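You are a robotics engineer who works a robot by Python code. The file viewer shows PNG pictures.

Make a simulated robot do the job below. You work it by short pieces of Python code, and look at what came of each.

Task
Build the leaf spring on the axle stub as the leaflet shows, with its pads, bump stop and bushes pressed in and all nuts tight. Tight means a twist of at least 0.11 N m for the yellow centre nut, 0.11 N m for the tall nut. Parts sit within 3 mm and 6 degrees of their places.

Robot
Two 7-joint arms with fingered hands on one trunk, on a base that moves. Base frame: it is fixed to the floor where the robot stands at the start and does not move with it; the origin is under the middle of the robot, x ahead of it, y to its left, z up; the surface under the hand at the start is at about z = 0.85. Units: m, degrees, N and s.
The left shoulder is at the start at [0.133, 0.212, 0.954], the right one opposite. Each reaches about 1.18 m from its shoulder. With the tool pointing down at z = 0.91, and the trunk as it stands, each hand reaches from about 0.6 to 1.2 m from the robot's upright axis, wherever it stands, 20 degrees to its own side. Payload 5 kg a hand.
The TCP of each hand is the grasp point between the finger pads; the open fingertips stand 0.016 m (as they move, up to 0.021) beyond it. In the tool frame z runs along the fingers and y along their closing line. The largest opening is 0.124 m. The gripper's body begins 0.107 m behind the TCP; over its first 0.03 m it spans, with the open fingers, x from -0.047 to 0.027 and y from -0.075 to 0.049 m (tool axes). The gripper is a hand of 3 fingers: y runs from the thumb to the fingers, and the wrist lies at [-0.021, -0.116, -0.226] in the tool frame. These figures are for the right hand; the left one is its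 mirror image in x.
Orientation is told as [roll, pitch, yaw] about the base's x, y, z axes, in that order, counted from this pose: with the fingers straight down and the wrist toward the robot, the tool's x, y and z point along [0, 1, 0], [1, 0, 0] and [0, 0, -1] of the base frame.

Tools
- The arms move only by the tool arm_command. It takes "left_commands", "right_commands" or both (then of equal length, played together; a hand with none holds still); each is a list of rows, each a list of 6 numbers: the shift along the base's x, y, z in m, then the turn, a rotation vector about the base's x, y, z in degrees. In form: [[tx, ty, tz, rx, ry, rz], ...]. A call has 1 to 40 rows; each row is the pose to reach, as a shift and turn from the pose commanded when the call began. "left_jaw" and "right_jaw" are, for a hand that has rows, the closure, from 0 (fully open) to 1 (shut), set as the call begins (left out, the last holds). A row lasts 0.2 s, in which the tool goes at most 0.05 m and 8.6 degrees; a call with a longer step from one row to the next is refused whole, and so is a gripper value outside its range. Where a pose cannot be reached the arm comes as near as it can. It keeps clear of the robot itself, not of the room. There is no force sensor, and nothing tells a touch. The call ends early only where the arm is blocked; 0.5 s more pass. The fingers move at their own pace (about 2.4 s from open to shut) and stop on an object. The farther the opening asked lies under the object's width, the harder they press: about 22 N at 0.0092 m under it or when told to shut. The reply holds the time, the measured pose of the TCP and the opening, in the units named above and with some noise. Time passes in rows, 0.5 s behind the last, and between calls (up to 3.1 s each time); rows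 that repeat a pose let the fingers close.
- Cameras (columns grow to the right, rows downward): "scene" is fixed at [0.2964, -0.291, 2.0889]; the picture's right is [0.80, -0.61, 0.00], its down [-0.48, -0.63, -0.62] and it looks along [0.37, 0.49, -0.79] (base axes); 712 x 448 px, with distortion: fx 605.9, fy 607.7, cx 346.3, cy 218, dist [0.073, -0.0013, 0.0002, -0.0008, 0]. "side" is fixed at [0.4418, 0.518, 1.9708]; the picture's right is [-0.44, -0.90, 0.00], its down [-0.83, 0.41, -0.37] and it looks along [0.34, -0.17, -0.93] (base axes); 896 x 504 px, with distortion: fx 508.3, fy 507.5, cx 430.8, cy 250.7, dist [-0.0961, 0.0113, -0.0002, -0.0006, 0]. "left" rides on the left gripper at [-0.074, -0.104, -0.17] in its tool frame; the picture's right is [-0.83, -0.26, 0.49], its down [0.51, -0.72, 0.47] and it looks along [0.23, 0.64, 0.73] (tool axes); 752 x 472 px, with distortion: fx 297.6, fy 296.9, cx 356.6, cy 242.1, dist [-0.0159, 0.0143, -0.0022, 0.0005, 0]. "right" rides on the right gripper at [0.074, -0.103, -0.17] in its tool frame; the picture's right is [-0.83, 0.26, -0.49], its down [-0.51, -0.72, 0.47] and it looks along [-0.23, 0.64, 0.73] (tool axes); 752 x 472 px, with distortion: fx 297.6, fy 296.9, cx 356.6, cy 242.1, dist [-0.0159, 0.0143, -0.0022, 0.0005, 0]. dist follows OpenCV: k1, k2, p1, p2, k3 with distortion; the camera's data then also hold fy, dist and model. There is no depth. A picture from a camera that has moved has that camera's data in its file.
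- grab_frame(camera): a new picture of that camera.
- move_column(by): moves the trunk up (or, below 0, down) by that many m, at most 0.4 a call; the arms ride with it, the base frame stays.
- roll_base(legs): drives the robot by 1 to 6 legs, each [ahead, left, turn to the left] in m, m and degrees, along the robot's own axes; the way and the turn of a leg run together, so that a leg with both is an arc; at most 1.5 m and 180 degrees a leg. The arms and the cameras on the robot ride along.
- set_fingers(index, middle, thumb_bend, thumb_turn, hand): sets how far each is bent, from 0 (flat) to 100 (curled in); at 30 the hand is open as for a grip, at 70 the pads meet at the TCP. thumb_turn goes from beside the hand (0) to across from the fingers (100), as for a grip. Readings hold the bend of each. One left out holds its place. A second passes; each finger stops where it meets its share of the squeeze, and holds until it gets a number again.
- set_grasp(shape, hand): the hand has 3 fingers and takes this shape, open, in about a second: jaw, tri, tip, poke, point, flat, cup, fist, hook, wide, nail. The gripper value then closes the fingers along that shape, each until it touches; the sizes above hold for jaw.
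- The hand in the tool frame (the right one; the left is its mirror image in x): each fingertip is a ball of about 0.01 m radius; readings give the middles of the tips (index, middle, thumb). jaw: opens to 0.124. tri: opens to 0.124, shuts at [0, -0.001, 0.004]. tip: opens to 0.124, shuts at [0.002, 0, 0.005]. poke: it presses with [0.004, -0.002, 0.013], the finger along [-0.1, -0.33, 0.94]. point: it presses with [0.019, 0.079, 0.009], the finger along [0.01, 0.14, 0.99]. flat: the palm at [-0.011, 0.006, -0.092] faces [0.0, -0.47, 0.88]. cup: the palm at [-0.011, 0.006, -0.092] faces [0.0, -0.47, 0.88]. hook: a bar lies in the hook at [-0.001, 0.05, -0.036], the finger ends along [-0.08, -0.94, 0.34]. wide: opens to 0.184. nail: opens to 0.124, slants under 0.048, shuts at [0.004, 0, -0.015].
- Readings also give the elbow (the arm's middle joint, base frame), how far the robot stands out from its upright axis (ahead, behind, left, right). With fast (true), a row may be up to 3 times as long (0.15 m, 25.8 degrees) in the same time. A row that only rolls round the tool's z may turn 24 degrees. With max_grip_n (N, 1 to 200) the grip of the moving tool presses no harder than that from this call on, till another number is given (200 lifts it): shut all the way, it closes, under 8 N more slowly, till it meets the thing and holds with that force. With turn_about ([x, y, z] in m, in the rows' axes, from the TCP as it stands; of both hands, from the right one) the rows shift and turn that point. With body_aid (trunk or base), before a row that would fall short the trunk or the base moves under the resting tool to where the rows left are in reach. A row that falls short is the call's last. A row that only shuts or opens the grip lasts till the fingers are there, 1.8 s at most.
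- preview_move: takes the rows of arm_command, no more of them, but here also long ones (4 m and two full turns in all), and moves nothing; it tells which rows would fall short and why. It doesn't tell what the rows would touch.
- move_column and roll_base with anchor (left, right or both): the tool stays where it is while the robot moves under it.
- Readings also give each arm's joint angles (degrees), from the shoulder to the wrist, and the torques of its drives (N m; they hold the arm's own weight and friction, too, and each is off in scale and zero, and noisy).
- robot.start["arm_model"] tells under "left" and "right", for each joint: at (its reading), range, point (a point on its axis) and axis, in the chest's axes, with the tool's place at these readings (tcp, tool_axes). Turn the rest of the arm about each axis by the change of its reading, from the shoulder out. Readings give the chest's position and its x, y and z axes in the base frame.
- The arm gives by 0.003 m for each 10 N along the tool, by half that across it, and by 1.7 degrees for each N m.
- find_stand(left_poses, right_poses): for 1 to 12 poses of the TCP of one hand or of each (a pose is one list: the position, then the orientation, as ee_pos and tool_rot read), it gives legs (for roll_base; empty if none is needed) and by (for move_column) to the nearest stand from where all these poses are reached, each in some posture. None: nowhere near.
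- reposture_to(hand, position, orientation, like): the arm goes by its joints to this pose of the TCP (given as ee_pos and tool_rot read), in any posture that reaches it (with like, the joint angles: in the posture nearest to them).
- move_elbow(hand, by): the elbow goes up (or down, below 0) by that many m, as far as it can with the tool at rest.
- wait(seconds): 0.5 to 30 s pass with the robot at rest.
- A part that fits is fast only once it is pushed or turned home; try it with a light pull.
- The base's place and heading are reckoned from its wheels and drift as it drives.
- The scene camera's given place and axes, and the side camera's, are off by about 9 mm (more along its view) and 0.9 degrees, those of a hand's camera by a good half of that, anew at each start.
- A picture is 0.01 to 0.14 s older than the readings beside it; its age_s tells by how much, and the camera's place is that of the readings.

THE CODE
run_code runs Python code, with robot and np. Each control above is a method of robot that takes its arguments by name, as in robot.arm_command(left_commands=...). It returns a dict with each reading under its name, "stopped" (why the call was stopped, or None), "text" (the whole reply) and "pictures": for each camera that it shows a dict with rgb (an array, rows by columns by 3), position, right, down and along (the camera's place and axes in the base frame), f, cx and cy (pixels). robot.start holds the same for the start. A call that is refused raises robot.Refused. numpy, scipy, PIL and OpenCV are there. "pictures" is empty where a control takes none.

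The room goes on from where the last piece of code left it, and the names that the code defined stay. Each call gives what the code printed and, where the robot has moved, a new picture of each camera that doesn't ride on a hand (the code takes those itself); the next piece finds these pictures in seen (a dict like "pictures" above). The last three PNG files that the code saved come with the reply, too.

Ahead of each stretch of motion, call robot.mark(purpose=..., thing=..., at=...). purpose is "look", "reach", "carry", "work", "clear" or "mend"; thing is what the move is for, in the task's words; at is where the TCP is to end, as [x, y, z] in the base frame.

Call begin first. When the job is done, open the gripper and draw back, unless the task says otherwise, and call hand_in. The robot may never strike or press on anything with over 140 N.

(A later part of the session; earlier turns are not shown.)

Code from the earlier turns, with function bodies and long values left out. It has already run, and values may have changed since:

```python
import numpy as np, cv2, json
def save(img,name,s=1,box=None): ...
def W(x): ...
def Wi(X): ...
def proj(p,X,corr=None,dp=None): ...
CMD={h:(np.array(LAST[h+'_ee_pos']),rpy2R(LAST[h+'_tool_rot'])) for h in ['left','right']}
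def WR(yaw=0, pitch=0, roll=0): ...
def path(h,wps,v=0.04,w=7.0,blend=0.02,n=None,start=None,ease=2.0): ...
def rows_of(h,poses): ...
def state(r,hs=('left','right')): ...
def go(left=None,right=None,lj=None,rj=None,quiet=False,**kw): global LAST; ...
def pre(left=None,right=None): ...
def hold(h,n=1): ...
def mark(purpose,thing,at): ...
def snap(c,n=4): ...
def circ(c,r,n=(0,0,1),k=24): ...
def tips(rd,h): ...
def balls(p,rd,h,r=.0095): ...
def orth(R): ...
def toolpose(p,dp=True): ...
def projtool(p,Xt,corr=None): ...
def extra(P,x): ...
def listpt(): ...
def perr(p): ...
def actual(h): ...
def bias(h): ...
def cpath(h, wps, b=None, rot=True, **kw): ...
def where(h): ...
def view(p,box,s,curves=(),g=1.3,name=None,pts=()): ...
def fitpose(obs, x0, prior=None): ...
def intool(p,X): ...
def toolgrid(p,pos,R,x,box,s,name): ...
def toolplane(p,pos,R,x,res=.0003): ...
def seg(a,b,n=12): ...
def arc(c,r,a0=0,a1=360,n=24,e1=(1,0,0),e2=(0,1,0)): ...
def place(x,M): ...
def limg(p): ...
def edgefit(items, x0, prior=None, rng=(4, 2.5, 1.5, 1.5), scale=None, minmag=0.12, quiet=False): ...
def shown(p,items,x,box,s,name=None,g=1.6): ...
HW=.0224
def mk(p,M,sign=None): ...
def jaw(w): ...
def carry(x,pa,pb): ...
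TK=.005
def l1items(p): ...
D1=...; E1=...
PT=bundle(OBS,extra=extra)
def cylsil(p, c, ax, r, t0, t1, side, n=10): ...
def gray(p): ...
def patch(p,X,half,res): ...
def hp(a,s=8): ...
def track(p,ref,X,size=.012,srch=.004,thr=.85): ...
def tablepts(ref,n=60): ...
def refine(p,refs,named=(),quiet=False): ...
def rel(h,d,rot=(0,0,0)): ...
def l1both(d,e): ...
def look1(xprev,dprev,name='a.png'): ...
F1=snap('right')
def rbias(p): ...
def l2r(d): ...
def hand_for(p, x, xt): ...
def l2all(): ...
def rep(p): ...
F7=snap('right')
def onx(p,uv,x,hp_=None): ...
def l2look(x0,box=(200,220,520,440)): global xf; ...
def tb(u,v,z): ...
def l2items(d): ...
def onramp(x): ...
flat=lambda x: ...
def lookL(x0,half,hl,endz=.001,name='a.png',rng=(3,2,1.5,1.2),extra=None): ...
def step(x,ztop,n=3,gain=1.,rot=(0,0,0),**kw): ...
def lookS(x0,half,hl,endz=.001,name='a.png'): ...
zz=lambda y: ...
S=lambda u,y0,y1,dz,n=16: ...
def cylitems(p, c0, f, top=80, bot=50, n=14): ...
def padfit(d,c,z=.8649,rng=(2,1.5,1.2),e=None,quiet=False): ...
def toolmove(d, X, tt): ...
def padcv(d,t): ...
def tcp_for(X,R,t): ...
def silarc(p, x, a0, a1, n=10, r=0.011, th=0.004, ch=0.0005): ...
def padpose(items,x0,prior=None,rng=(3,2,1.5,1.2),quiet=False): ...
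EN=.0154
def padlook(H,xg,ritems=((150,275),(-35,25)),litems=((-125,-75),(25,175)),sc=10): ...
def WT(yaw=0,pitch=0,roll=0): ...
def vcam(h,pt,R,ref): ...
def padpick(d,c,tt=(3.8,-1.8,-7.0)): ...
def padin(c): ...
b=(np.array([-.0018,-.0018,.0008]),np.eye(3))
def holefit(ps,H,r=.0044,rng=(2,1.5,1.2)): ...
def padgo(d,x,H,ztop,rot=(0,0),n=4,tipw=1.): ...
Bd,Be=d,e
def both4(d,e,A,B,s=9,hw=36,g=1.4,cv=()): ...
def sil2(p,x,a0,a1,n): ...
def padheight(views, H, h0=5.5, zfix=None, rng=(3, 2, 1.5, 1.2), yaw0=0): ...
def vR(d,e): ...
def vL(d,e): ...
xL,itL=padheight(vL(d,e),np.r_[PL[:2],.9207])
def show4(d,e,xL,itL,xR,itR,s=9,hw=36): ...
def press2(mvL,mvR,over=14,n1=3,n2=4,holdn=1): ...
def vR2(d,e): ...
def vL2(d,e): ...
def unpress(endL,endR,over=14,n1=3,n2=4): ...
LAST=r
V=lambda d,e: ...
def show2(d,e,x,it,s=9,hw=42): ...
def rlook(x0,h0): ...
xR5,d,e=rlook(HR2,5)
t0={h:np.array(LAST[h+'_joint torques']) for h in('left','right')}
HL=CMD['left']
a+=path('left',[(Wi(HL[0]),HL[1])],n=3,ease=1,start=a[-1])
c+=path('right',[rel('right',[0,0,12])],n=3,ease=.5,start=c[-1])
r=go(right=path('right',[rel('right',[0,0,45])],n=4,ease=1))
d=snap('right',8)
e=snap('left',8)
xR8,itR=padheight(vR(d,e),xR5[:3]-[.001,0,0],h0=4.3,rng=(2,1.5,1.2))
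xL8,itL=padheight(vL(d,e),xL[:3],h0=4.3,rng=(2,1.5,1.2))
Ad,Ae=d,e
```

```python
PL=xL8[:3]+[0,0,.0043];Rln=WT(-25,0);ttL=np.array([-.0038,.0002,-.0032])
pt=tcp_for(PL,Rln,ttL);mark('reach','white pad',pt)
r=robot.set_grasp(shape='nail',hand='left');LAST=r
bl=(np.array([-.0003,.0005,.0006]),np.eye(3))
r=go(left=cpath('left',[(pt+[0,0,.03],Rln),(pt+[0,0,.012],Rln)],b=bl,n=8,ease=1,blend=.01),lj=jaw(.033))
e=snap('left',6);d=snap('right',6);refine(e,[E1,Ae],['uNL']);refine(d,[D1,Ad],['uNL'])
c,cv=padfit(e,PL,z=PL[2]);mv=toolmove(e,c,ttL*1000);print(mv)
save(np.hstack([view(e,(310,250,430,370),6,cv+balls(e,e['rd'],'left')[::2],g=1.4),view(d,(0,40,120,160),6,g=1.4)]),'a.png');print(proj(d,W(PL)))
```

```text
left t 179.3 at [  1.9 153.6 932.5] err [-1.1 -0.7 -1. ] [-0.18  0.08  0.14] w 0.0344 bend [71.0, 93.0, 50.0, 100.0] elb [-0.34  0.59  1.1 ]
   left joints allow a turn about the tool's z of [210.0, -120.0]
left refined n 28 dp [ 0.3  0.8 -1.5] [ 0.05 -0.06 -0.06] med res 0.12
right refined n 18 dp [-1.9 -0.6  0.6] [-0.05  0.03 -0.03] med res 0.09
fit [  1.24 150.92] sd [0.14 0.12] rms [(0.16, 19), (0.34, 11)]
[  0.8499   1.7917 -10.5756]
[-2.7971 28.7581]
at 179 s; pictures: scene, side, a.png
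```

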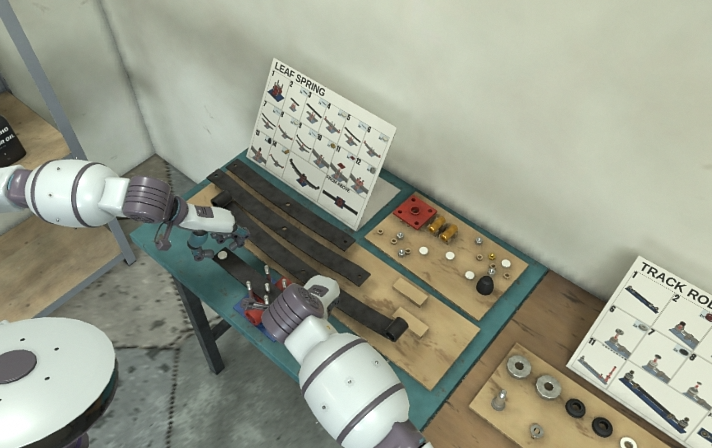

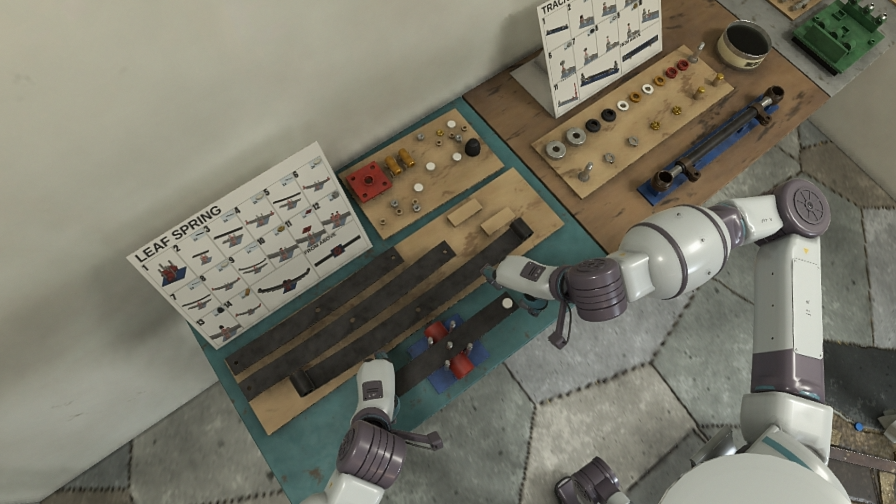

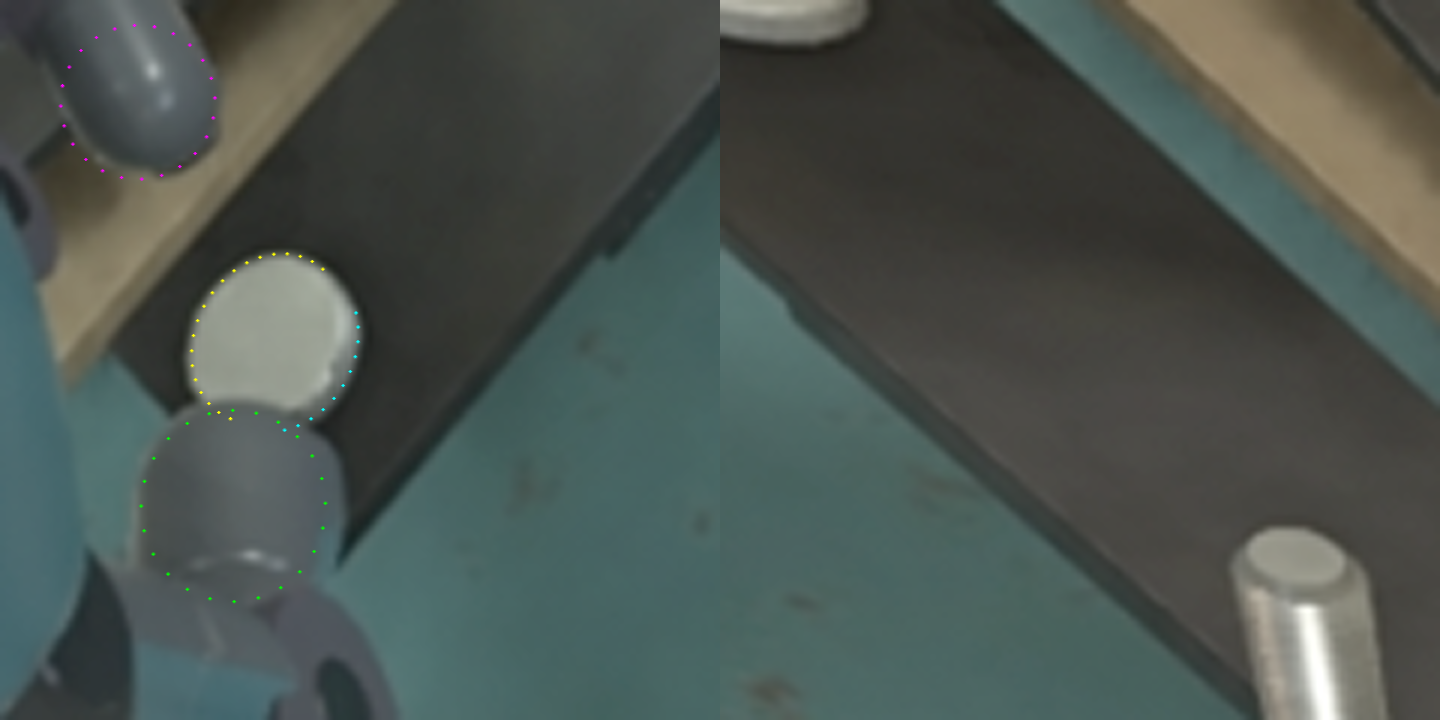

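```python
r=go(left=path('left',[rel('left',mv)],n=3,ease=1));t0=np.array(r['left_joint torques'])
e=snap('left',6);d=snap('right',6);refine(e,[E1,Ae],['uNL']);refine(d,[D1,Ad],['uNL'])
c,cv=padfit(e,PL,z=PL[2]);print(intool(e,W(c))*1000,toolpose(e,False)[0][2],t0)
save(np.hstack([view(e,(320,260,410,350),8,cv,g=1.4),view(d,(0,0,90,90),8,g=1.4)]),'a.png')
```

```text
left t 180.3 at [  3.3 156.2 922.9] err [-0.5  0.1  0. ] [-0.18  0.08  0.14] w 0.0339 bend [70.0, 93.0, 50.0, 100.0] elb [-0.33  0.59  1.1 ]
   left joints allow a turn about the tool's z of [210.0, -120.0]
left refined n 26 dp [-1.6  0.3 -0.2] [ 0.04  0.01 -0.04] med res 0.13
right refined n 18 dp [-1.8 -0.6  0.6] [-0.04  0.03 -0.03] med res 0.14
fit [  1.36 151.42] sd [0.13 0.16] rms [(0.16, 20), (0.94, 8)]
[-4.3672 -0.1559 -2.9245] 0.9224731520273669 [27.08  1.59 13.8  -2.83 -0.89  1.06  0.05]
at 180 s; pictures: scene, side, a.png
```

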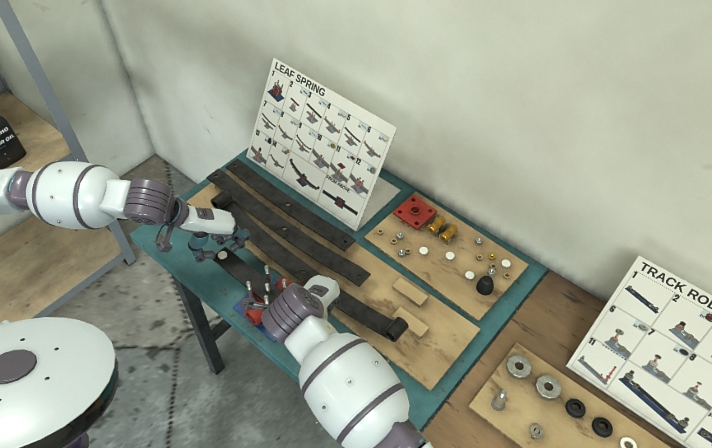

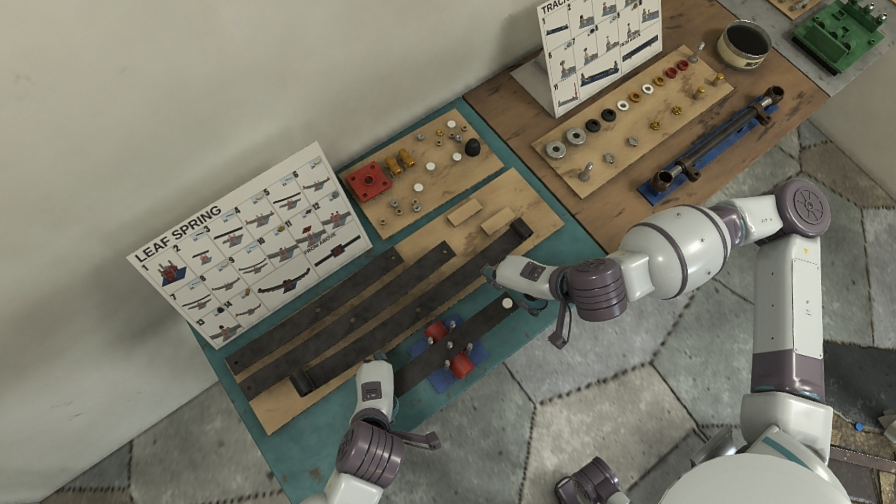

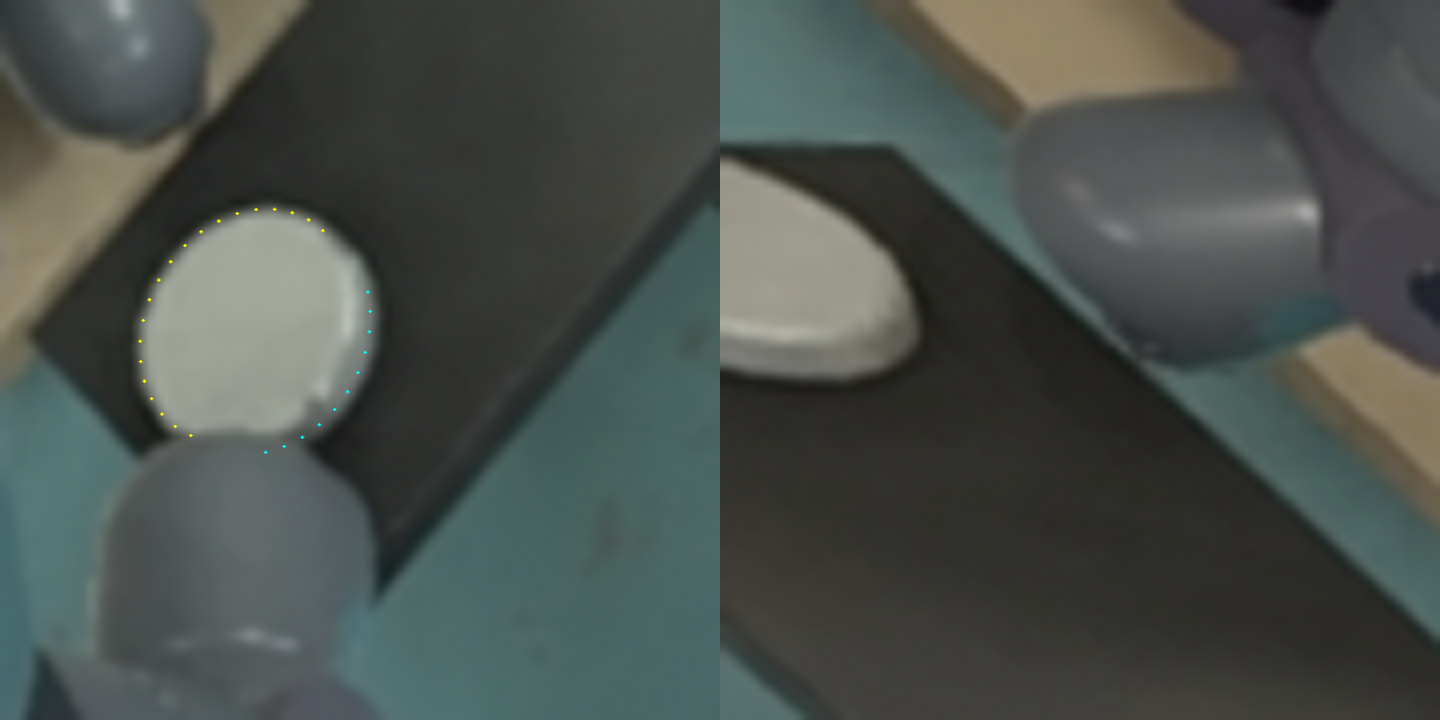

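```python
mark('work','white pad',Wi(CMD['left'][0])+[0,0,.004])
r=go(left=path('left',[rel('left',[0,0,-.6])],n=1),quiet=True)
r=go(left=hold('left',1),lj=1.0,max_grip_n=7);t0=np.array(r['left_joint torques']);print(t0,r['left_fingertips'])
e0=snap('left',6);d0=snap('right',6)
save(np.hstack([view(e0,(320,240,440,360),6,g=1.4),view(d0,(0,0,120,120),6,g=1.4)]),'a.png')
```

```text
left t 182.5 at [  2.9 156.  923.3] err [-1.  -0.1  1. ] [-0.18  0.08  0.14] w 0.0119 bend [74.0, 97.0, 50.0, 100.0] elb [-0.34  0.59  1.1 ]
   left joints allow a turn about the tool's z of [210.0, -120.0]
[26.82  1.92 13.63 -3.33 -0.94  0.22 -0.16] [[-0.0042, 0.015, -0.0142], [0.0122, -0.0049, -0.0641], [-0.0029, -0.02, -0.0156]]
at 183 s; pictures: scene, side, a.png
```

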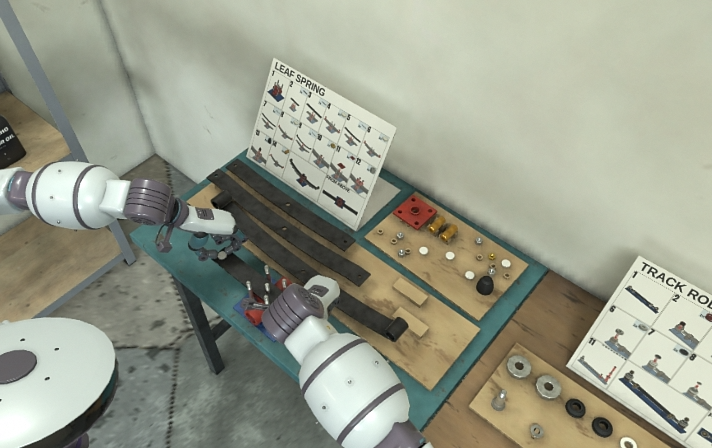

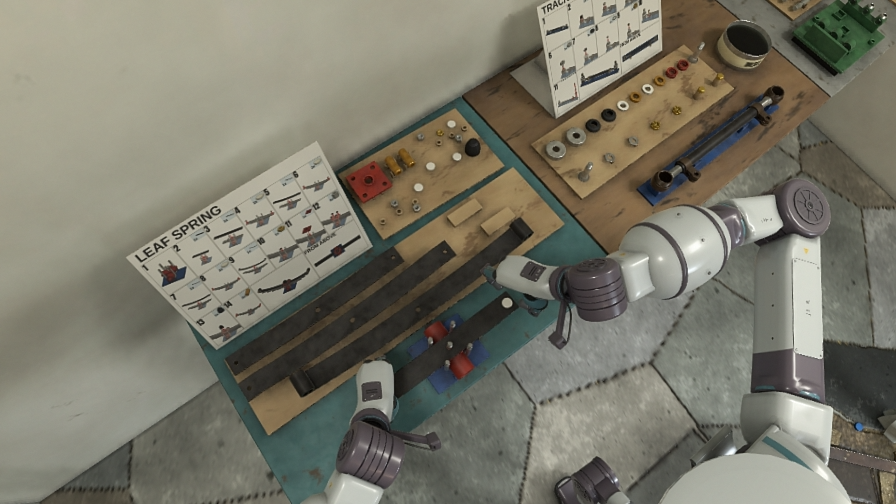

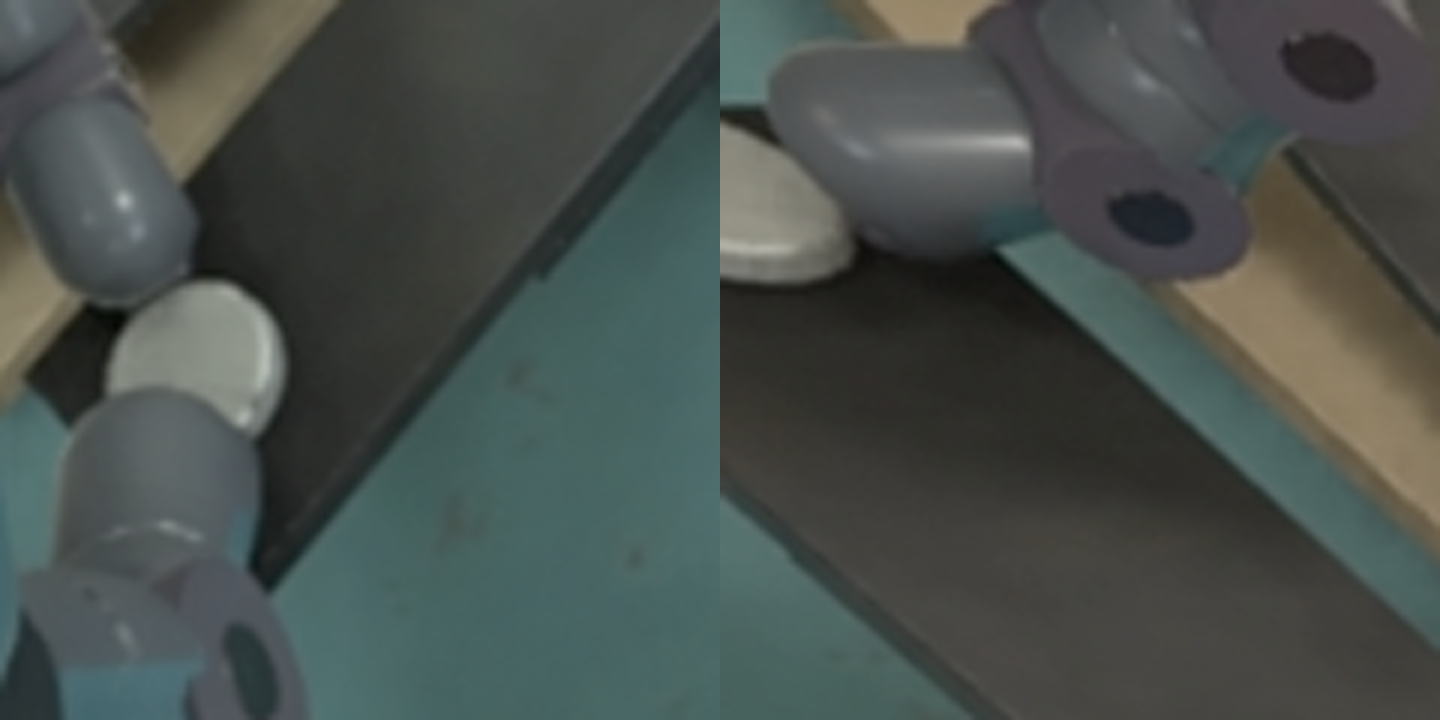

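```python
r=go(left=path('left',[rel('left',[0,0,4.])],n=3,ease=.5));print(np.round(np.array(r['left_joint torques'])-t0,2),r['left_fingertips'])
e1=snap('left',6);d1=snap('right',6)
save(np.vstack([np.hstack([view(q,(320,240,440,360),5,g=1.4),view(p,(0,0,120,120),5,g=1.4)]) for q,p in((e0,d0),(e1,d1))]),'a.png')
```

```text
left t 183.5 at [  3.7 154.8 925.4] err [-0.2 -1.3 -0.9] [-0.14  0.17  0.14] w 0.0115 bend [74.0, 100.0, 50.0, 100.0] elb [-0.33  0.59  1.1 ]
   left joints allow a turn about the tool's z of [210.0, -120.0]
[ 1.98  0.48  2.15  0.03 -0.07  0.6   0.21] [[-0.0042, 0.015, -0.0142], [0.0131, -0.0041, -0.07], [-0.0029, -0.02, -0.0156]]
at 184 s; pictures: scene, side, a.png
```

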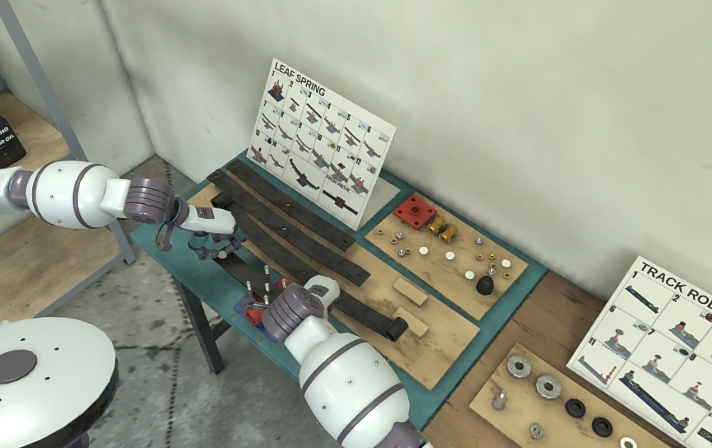

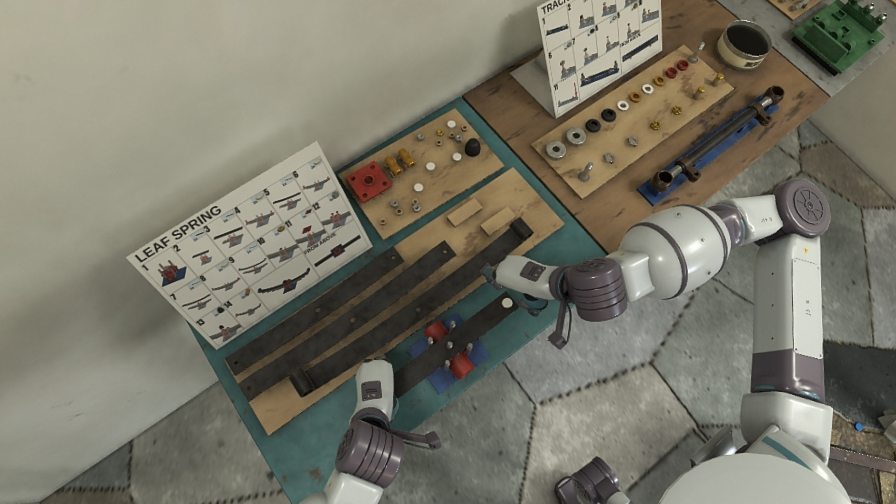

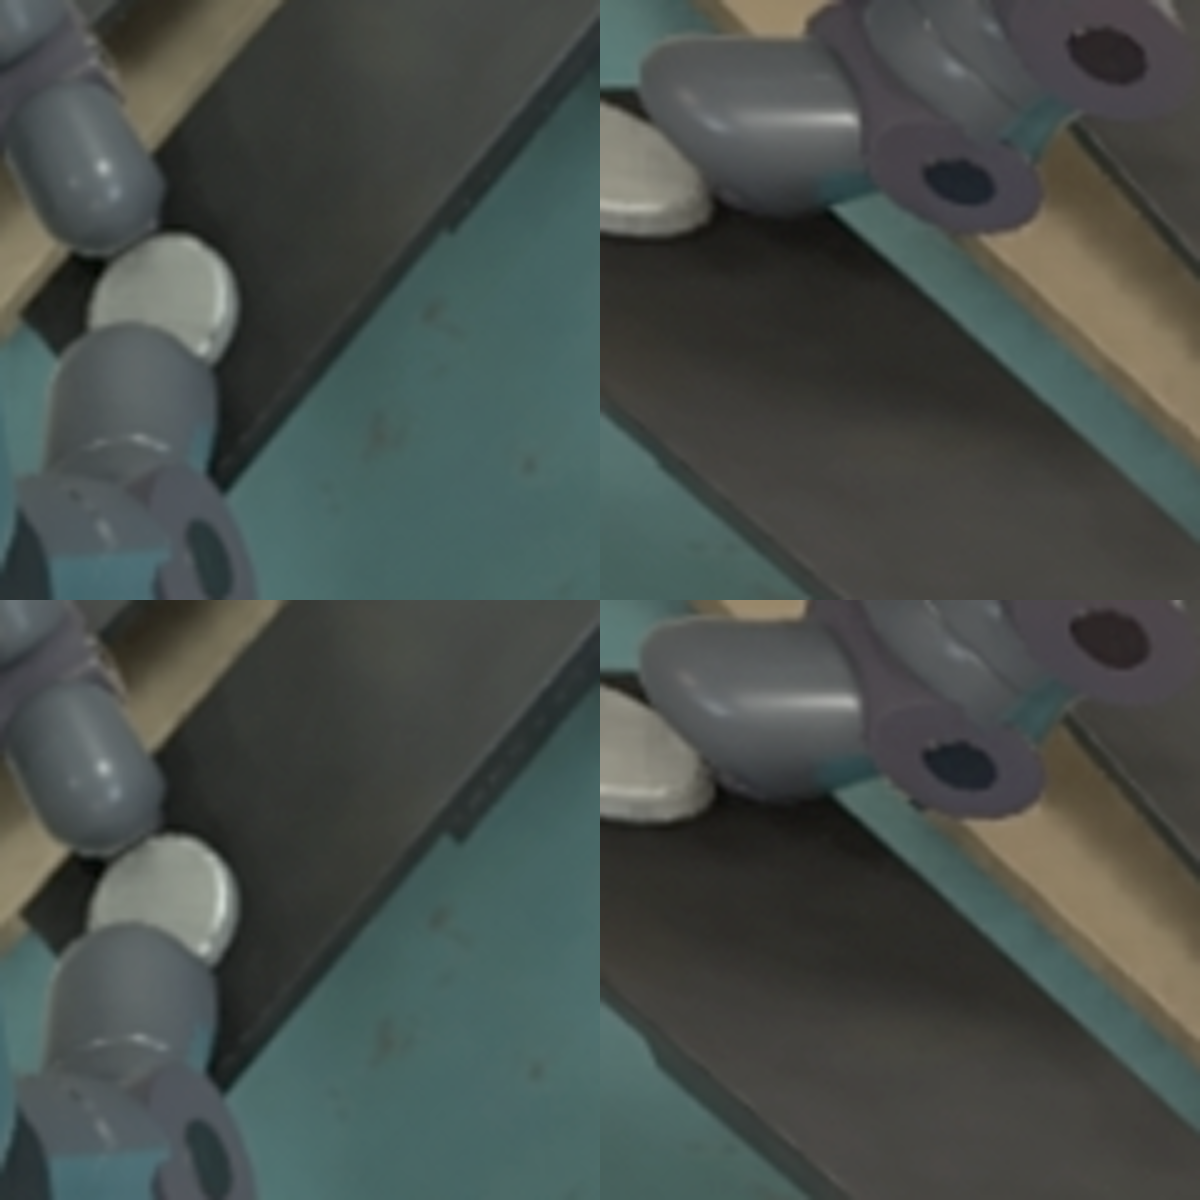

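```python
mark('clear','white pad',[.02,.16,.98])
r=go(left=path('left',[rel('left',[-.3,.5,-4.3])],n=2,ease=.5),quiet=True)
r=go(left=hold('left',1),lj=jaw(.04),quiet=True)
r=go(left=path('left',[rel('left',[0,0,25]),rel('left',[25,3,60])],n=4,ease=1,blend=.015),quiet=True,max_grip_n=200)
e=snap('left',6);d=snap('right',6);refine(e,[E1,Ae],['uNL']);refine(d,[D1,Ad],['uNL'])
xL9,itL=padheight([(e,[seg([-HW,EN-.002,-TK],[-HW,-.025,-TK],14),seg([HW,.012,0],[HW,-.04,0],14)],[(-140,60)])]+vL(d,e)[1:],xL8[:3],h0=4.3,rng=(2,1.5,1.2))
mark('reach','third leaf',[.2493,.1735,.880])
r=robot.set_grasp(shape='jaw',hand='left');LAST=r
R0w=WR(0,0)
pl=cpath('left',[([.12,.168,.985],None),([.235,.1735,.96],R0w),([.2493,.1735,.925],R0w)],b=bl,v=.035,blend=.03,ease=2)
pr=cpath('right',[([.06,-.27,1.025],WR(35,0))],b=b,n=len(pl)-2)
r=go(left=pl,right=pr,lj=jaw(.053))
e=snap('left',8);d=snap('right',8);refine(e,[E1,Ae],['uNL']);refine(d,[D1,Ad],['uNL'])
save(view(e,(0,0,752,472),1.7,g=1.5),'a.png');save(view(d,(0,0,752,472),1.7,g=1.5),'b.png')
```

```text
left refined n 30 dp [-0.8  0.6 -0.6] [ 0.04  0.02 -0.07] med res 0.13
right refined n 19 dp [-1.8 -0.7  0.6] [-0.04  0.03 -0.05] med res 0.08
fit [  0.68 150.89 921.25   0.63   4.1 ] sd [0.08 0.12 0.19 0.26 0.22] rms [(0.21, 14), (0.19, 14), (0.15, 20), (0.1, 8), (0.22, 2), (0.35, 4), (0.09, 15)]
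left t 190.3 at [250.2 173.3 925.4] err [0.6 0.3 1. ] [ 0.    0.3  -0.06] w 0.0533 bend [53.0, 53.0, 53.0, 100.0] elb [-0.19  0.49  1.09]
right t 190.3 at [  59.3 -269.3 1024.9] err [-2.5 -1.1  0.7] [0.22 0.03 0.04] w 0.0396 bend [68.0, 93.0, 50.0, 100.0] elb [-0.29 -0.69  1.14]
   left joints allow a turn about the tool's z of [190.0, -150.0]
   right joints allow a turn about the tool's z of [150.0, -190.0]
code47:8: RuntimeWarning: overflow encountered in cast
  uv=proj(p,X+np.stack([U.ravel(),V.ravel(),0*U.ravel()],1)).astype(np.float32)
refine: no landmarks
right refined n 10 dp [-0.1 -2.1  2.4] [-0.   -0.    0.13] med res 0.29
at 190 s; pictures: scene, side, a.png, b.png
```

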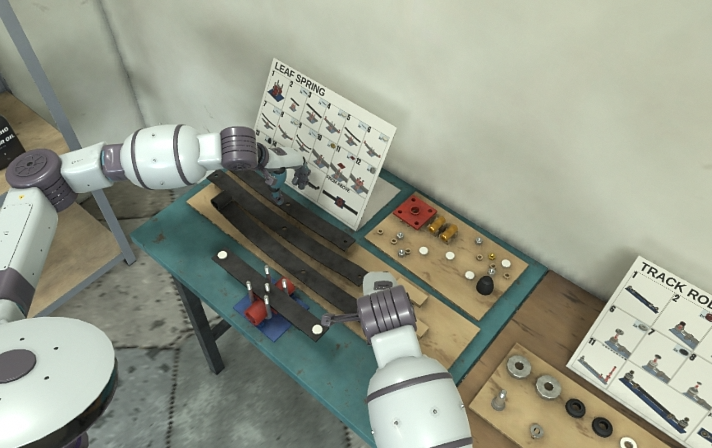

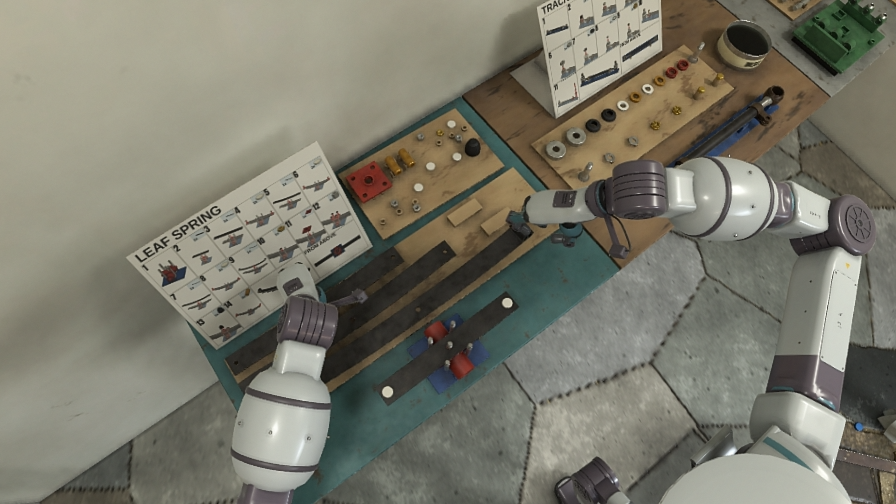

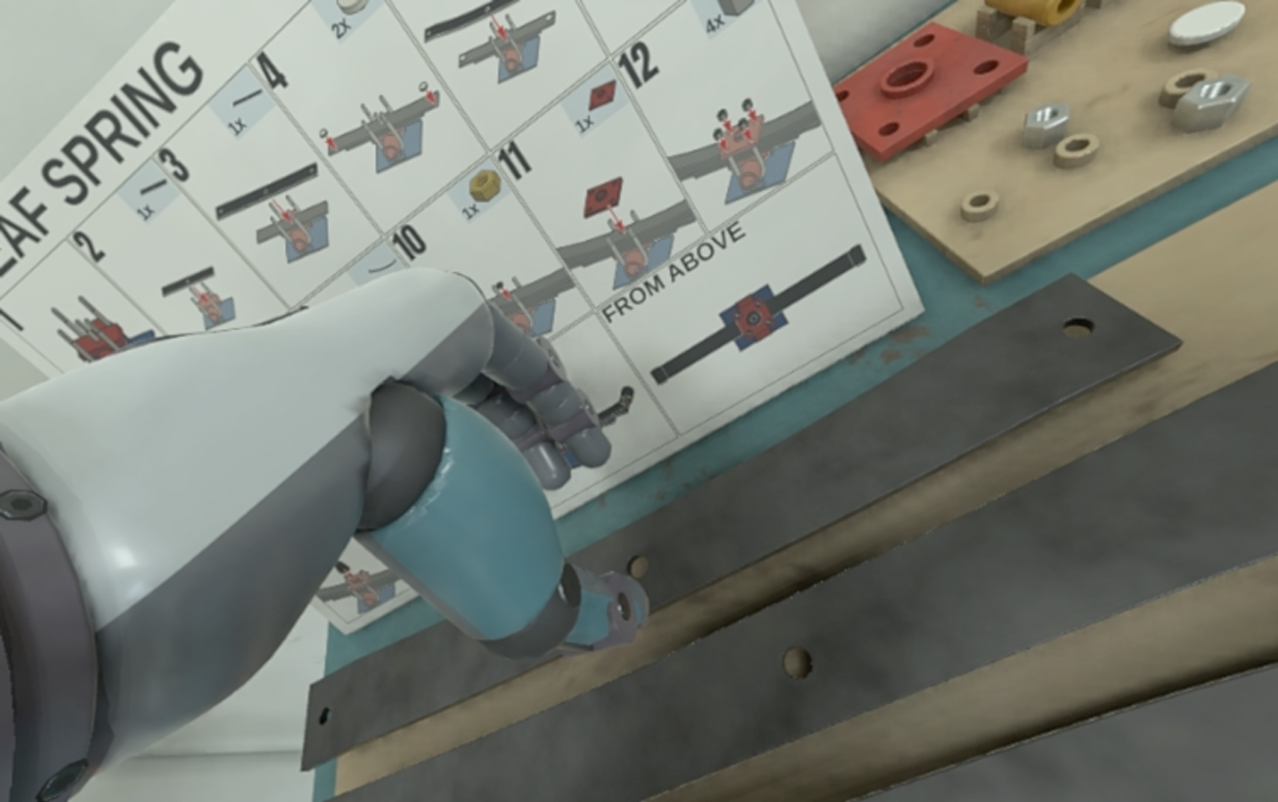

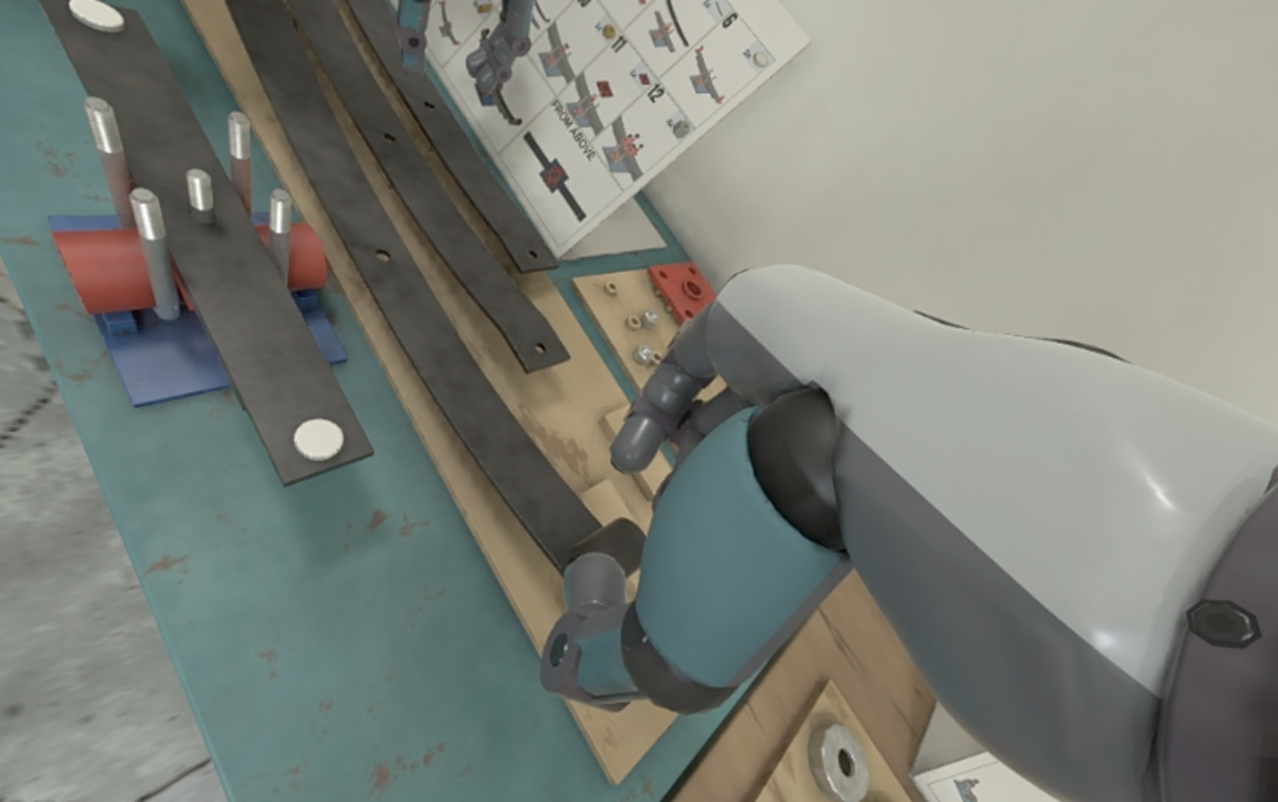

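```python
print(list(PT.keys()))
refine(e,[F1,F7],['pad1','r1','r2','ph3','ph4','ph1','ph2'])
for n in ['pad1','r1','r2','ph3','ph4']: print(n,proj(e,PT[n])*1.7)
```

```text
['L1c', 'L2c', 'L2l', 'L2r', 'L3c', 'L3l', 'L3r', 'L4c', 'L4l', 'L4r', 'L5c', 'bA', 'bB', 'blFL', 'blFR', 'blNL', 'blNR', 'c1F', 'c1N', 'cb', 'h1', 'lfBL', 'lfBR', 'lfTL', 'lfTR', 'pad1', 'pad2', 'pad3', 'pad4', 'pad5', 'pad6', 'ph1', 'ph2', 'ph3', 'ph4', 'r1', 'r2', 'r3', 'r4', 'r5', 'r6', 'sFL', 'sFR', 'sNL', 'tA', 'tB', 'tC', 'uFL', 'uFR', 'uNL', 'uNR']
left refined n 4 dp [ 0.6 -0.1 -0. ] [ 0.01 -0.06 -0.02] med res 0.34
pad1 [1208.2821   19.2905]
r1 [981.2123 199.9999]
r2 [1078.0421  144.5804]
ph3 [987.8514  65.7804]
ph4 [890.6658 127.7558]
at 190 s; pictures: none, as the robot has not moved
```

```python
def prof(y,K,Z): return np.interp(np.abs(y),K,Z)
def edge(u,y0,y1,K,Z,dz=0,n=None):
    y=np.linspace(y0,y1,n or max(6,int(abs(y1-y0)/.006)));return np.c_[np.full_like(y,u),y,prof(y,K,Z)+dz]
K3=np.array([0,.04,.08,.12,.16,.22])
def Z3f(x): return np.r_[0,0,x[6],x[7],x[8],x[8]]
def it3(p,M): return (p,lambda x:place(x,M(Z3f(x),x[9])))
its=[it3(e,lambda Z,h:edge(HW,-.215,-.005,K3,Z)),it3(e,lambda Z,h:edge(-HW,-.215,-.02,K3,Z,-TK)),it3(e,lambda Z,h:edge(-HW,.09,.21,K3,Z,-TK)),it3(e,lambda Z,h:edge(HW,.1,.21,K3,Z)),
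     it3(e,lambda Z,h:arc([0,0,0],.0055,-150,150)),it3(e,lambda Z,h:arc([0,h,Z[-1]],.0044)),it3(e,lambda Z,h:arc([0,-h,Z[-1]],.0044)),
     it3(d,lambda Z,h:arc([0,-h,Z[-1]],.0044)),it3(d,lambda Z,h:arc([0,0,0],.0055)),it3(d,lambda Z,h:edge(HW,-.215,.03,K3,Z))]
x0=np.r_[.2448,.177,.875,0,0,.1,.002,.006,.0115,.205]
X3=edgefit(its,x0,prior=lambda x:[(x[2]-.875)/.001,x[4]/1.]*9,rng=(4,3,2,1.5,1.2),scale=[1e-3]*3+[1]*3+[1e-3]*4)
K4=np.array([0,.04,.1,.15,.21,.27])
i4=[(e,lambda x:place(x,edge(HW,-.06,.1,K4,[0,0,.004,.011,.023,.023]))),(e,lambda x:place(x,edge(-HW,-.06,.05,K4,[0,0,.004,.011,.023,.023],-TK))),(e,lambda x:place(x,arc([0,0,0],.0055))),(d,lambda x:place(x,arc([0,0,0],.0055))),(d,lambda x:place(x,arc([0,-.2553,.0235],.0044)))]
X4=edgefit(i4,np.r_[.1805,.1266,.875,0,0,.4],prior=lambda x:[(x[2]-.875)/.001,x[4]/1.]*9,rng=(4,3,2,1.5,1.2))
print('gap',(Wi(place(X3,[-HW,-.003,0]))-Wi(place(X4,[HW,.047,0])))*1000, 'L3 in tool',intool(e,W(X3[:3]))*1000,'L4 edge in tool',intool(e,place(X4,[HW,.047,0]))*1000,e['rd']['left_fingertips'])
save(view(e,(160,140,752,472),2.6,[i[1](X3) for i in its if i[0] is e]+[i[1](X4) for i in i4 if i[0] is e],g=1.6),'a.png')
```

```text
fit [244.22 178.91 875.31   0.02  -0.59   0.21   0.71   2.68  10.34 205.7 ] sd [0.12 0.2  0.27 0.05 0.31 0.03 0.33 0.33 0.21 0.25] rms [(0.11, 32), (0.11, 30), (0.28, 20), (0.29, 16), (0.2, 22), (0.29, 17), (0.21, 24), (0.32, 15), (0.58, 22), (0.29, 37)]
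fit [179.44 128.01 875.03  -1.36  -0.06   0.5 ] sd [0.05 0.14 0.24 0.12 0.33 0.07] rms [(0.51, 24), (0.1, 18), (0.38, 20), (0.31, 17), (0.35, 10)]
gap [20.4026  0.6315  1.1359] L3 in tool [ 5.4349 -6.5464 50.8889] L4 edge in tool [  1.782  -49.3399  52.3198] [[-0.0089, 0.0367, 0.0049], [0.0163, 0.0366, 0.0052], [0.0001, -0.0369, 0.0039]]
at 190 s; pictures: a.png
```

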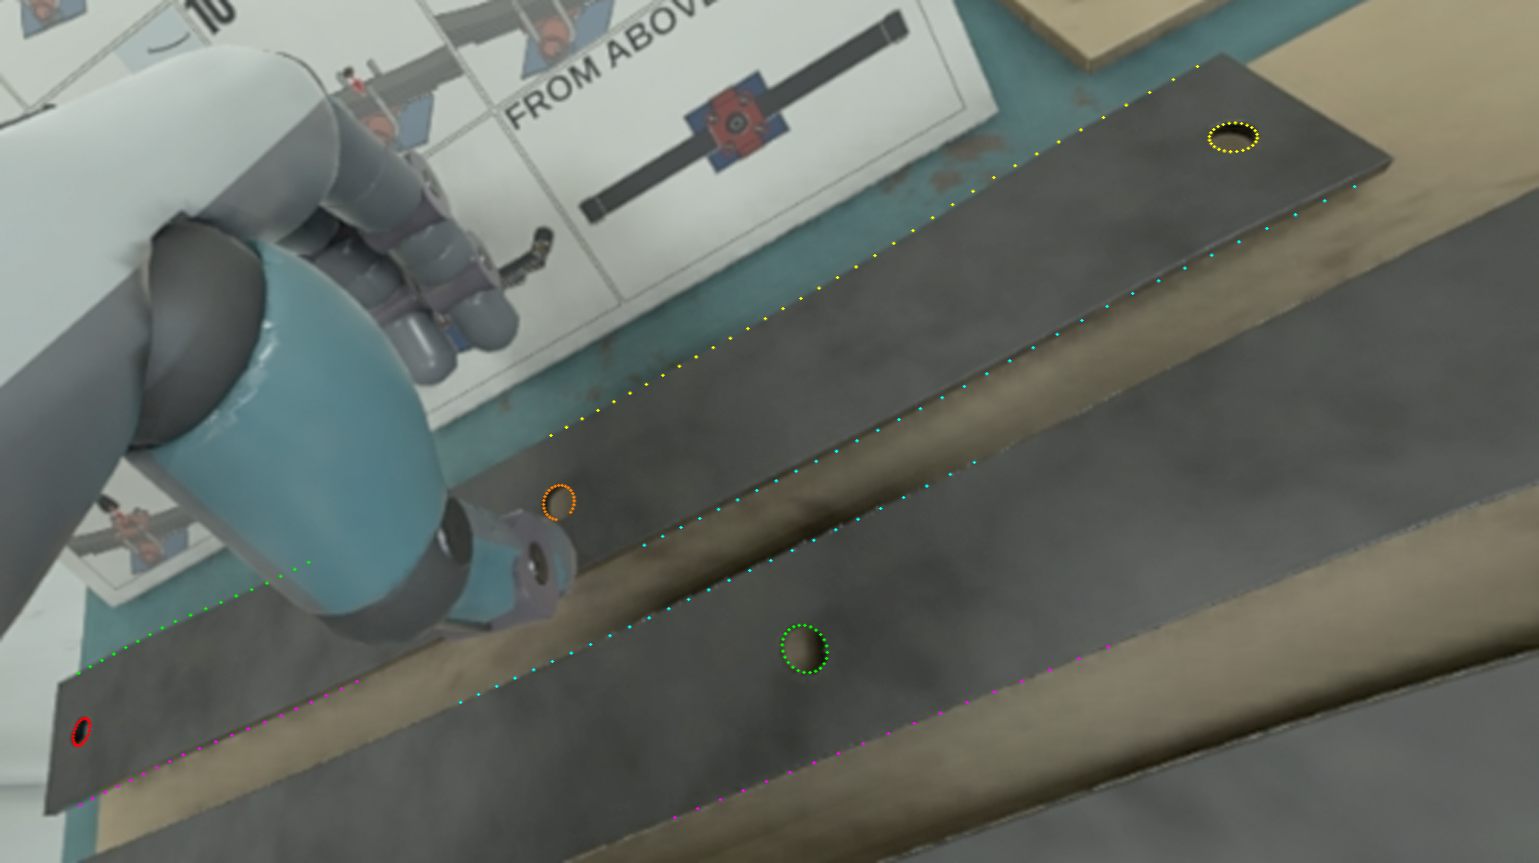

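```python
Le3=e;t0=np.array(LAST['left_joint torques'])
pth=path('left',[rel('left',[-.7,2.1,-20]),rel('left',[-.7,2.1,-41.5])],n=5,ease=1.5,blend=0)
pth+=path('left',[rel('left',[7.5,2.1,-42])],n=3,ease=.5,start=pth[-1])
r=go(left=pth);print(np.round(np.array(r['left_joint torques'])-t0,1),r['left_fingertips'])
Z3=Z3f(X3);H3=X3[9]
def look3(x0,near=True,name='a.png'):
    e=snap('left',6);d=snap('right',6);refine(e,[F1,F7,Le3],['pad1','r1','r2','ph3','ph4'],quiet=True);refine(d,[D1,Ad],['uNL'],quiet=True)
    x0=x0(e) if callable(x0) else x0
    its=[mk(e,edge(HW,-.2,-.035,K3,Z3)),mk(e,edge(-HW,-.2,-.03,K3,Z3,-TK)),mk(e,edge(-HW,.13,.21,K3,Z3,-TK)),mk(e,arc([0,0,0],.0055)),mk(e,arc([0,H3,Z3[-1]],.0044)),mk(e,arc([0,-H3,Z3[-1]],.0044)),mk(d,arc([0,-H3,Z3[-1]],.0044)),mk(d,edge(HW,-.215,-.04,K3,Z3))]
    x=edgefit(its,x0,rng=(5,4,3,2,1.5,1.2));print('L3 in tool',np.round(intool(e,W(x[:3]))*1000,1))
    save(view(e,(160,100,752,472),2.6,[i[1](x) for i in its if i[0] is e]+[i[1](X4) for i in i4[:3]],g=1.6),name);return x,e,d
x,e,d=look3(X3[:6]+[.005,0,0,0,0,0])
```

```text
left t 192.4 at [255.9 174.1 884.3] err [-1.2 -1.   1.9] [ 0.    0.3  -0.06] w 0.0544 bend [53.0, 53.0, 52.0, 100.0] elb [-0.19  0.49  1.08]
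   left joints allow a turn about the tool's z of [190.0, -150.0]
[-1.2  0.6 -0.8 -0.9 -0.5  0.3  0. ] [[-0.0089, 0.0367, 0.0049], [0.0158, 0.0371, 0.0044], [0.0005, -0.04, 0.0035]]
fit [249.61 179.58 875.14  -0.1   -0.75   1.  ] sd [0.08 0.12 0.1  0.05 0.26 0.04] rms [(0.18, 23), (0.11, 24), (0.41, 13), (0.19, 21), (0.6, 23), (0.21, 22), (0.38, 15), (0.6, 23)]
L3 in tool [ 5.  -6.9  8.3]
at 192 s; pictures: scene, side, a.png
```

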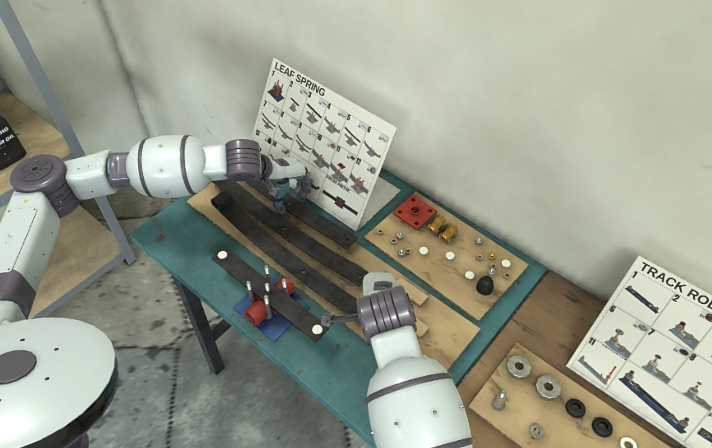

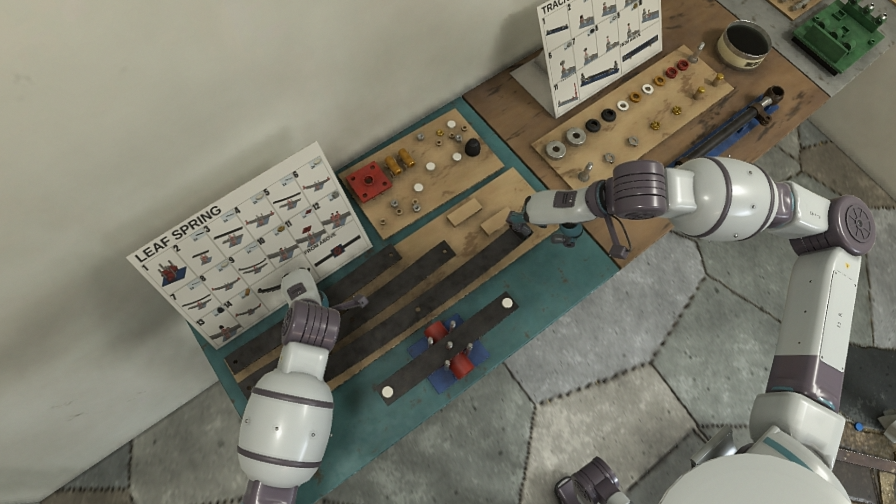

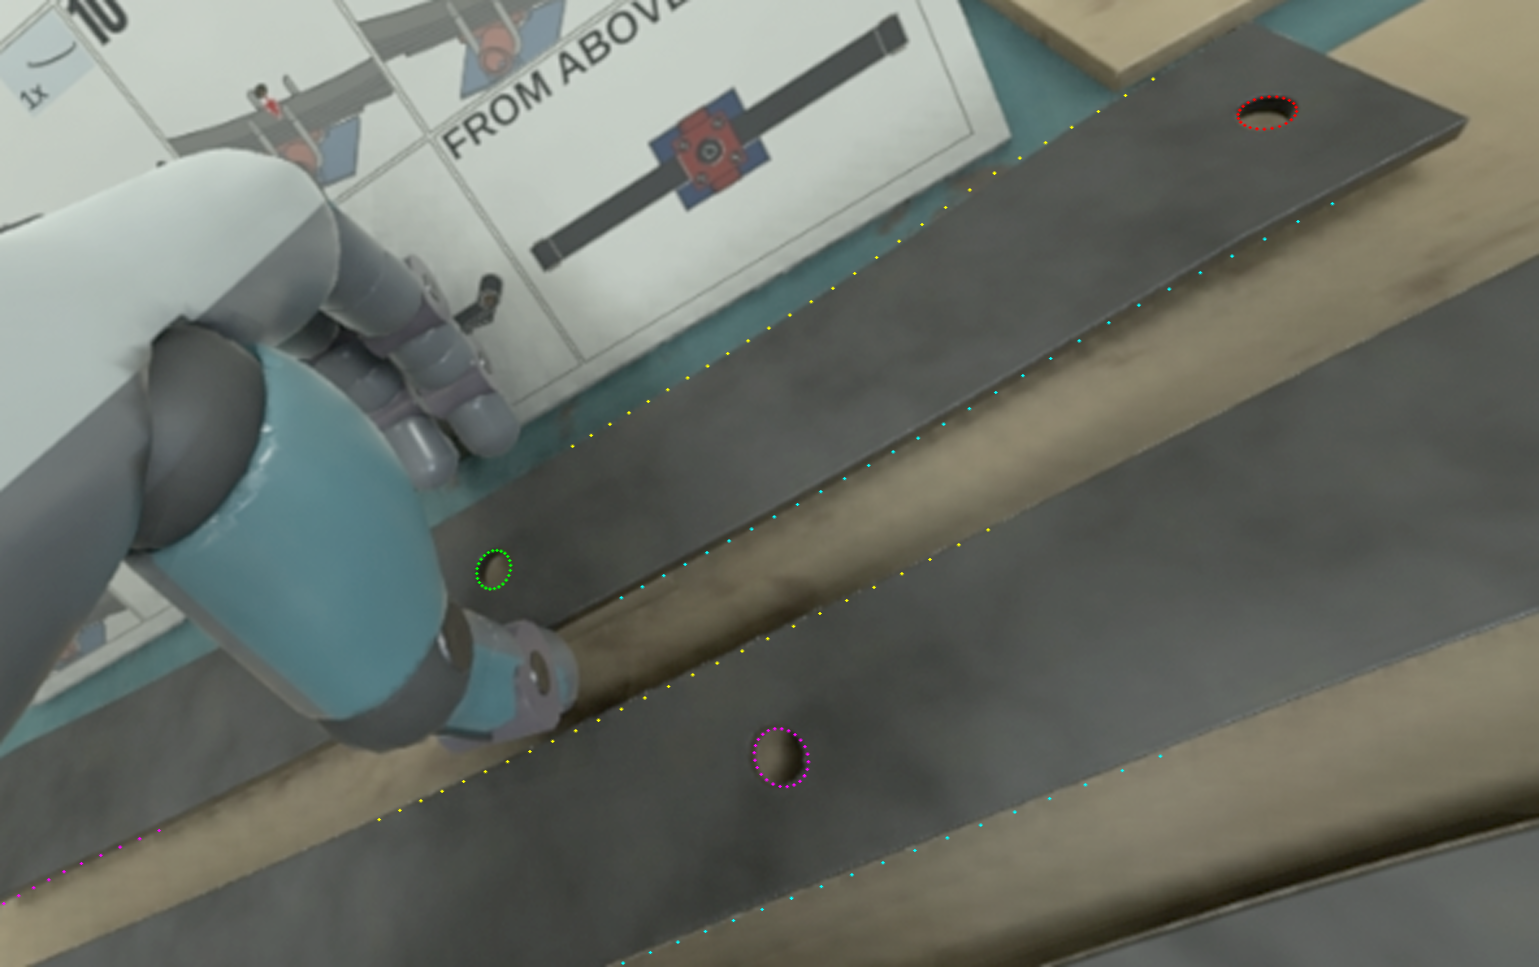

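```python
x3a=x
r=go(left=path('left',[rel('left',[-3,1,-.5],(0,0,.5)),rel('left',[-5.5,1.6,-3.0],(0,-.3,1))],n=2,ease=.5,blend=0),quiet=True)
pos,R=actual('left');print('in tool',np.round((W(x3a[:3])-pos)@R*1000,1))
x,e,d=look3(x3a)
```

```text
in tool [ 3.5 -3.6  5.7]
fit [251.5  179.07 875.19   0.07  -0.51   1.44] sd [0.08 0.11 0.11 0.04 0.29 0.03] rms [(0.15, 23), (0.1, 23), (0.54, 13), (0.21, 24), (0.27, 19), (0.23, 23), (0.24, 15), (0.49, 22)]
L3 in tool [ 2.4 -0.2  5.5]
at 193 s; pictures: scene, side, a.png
```

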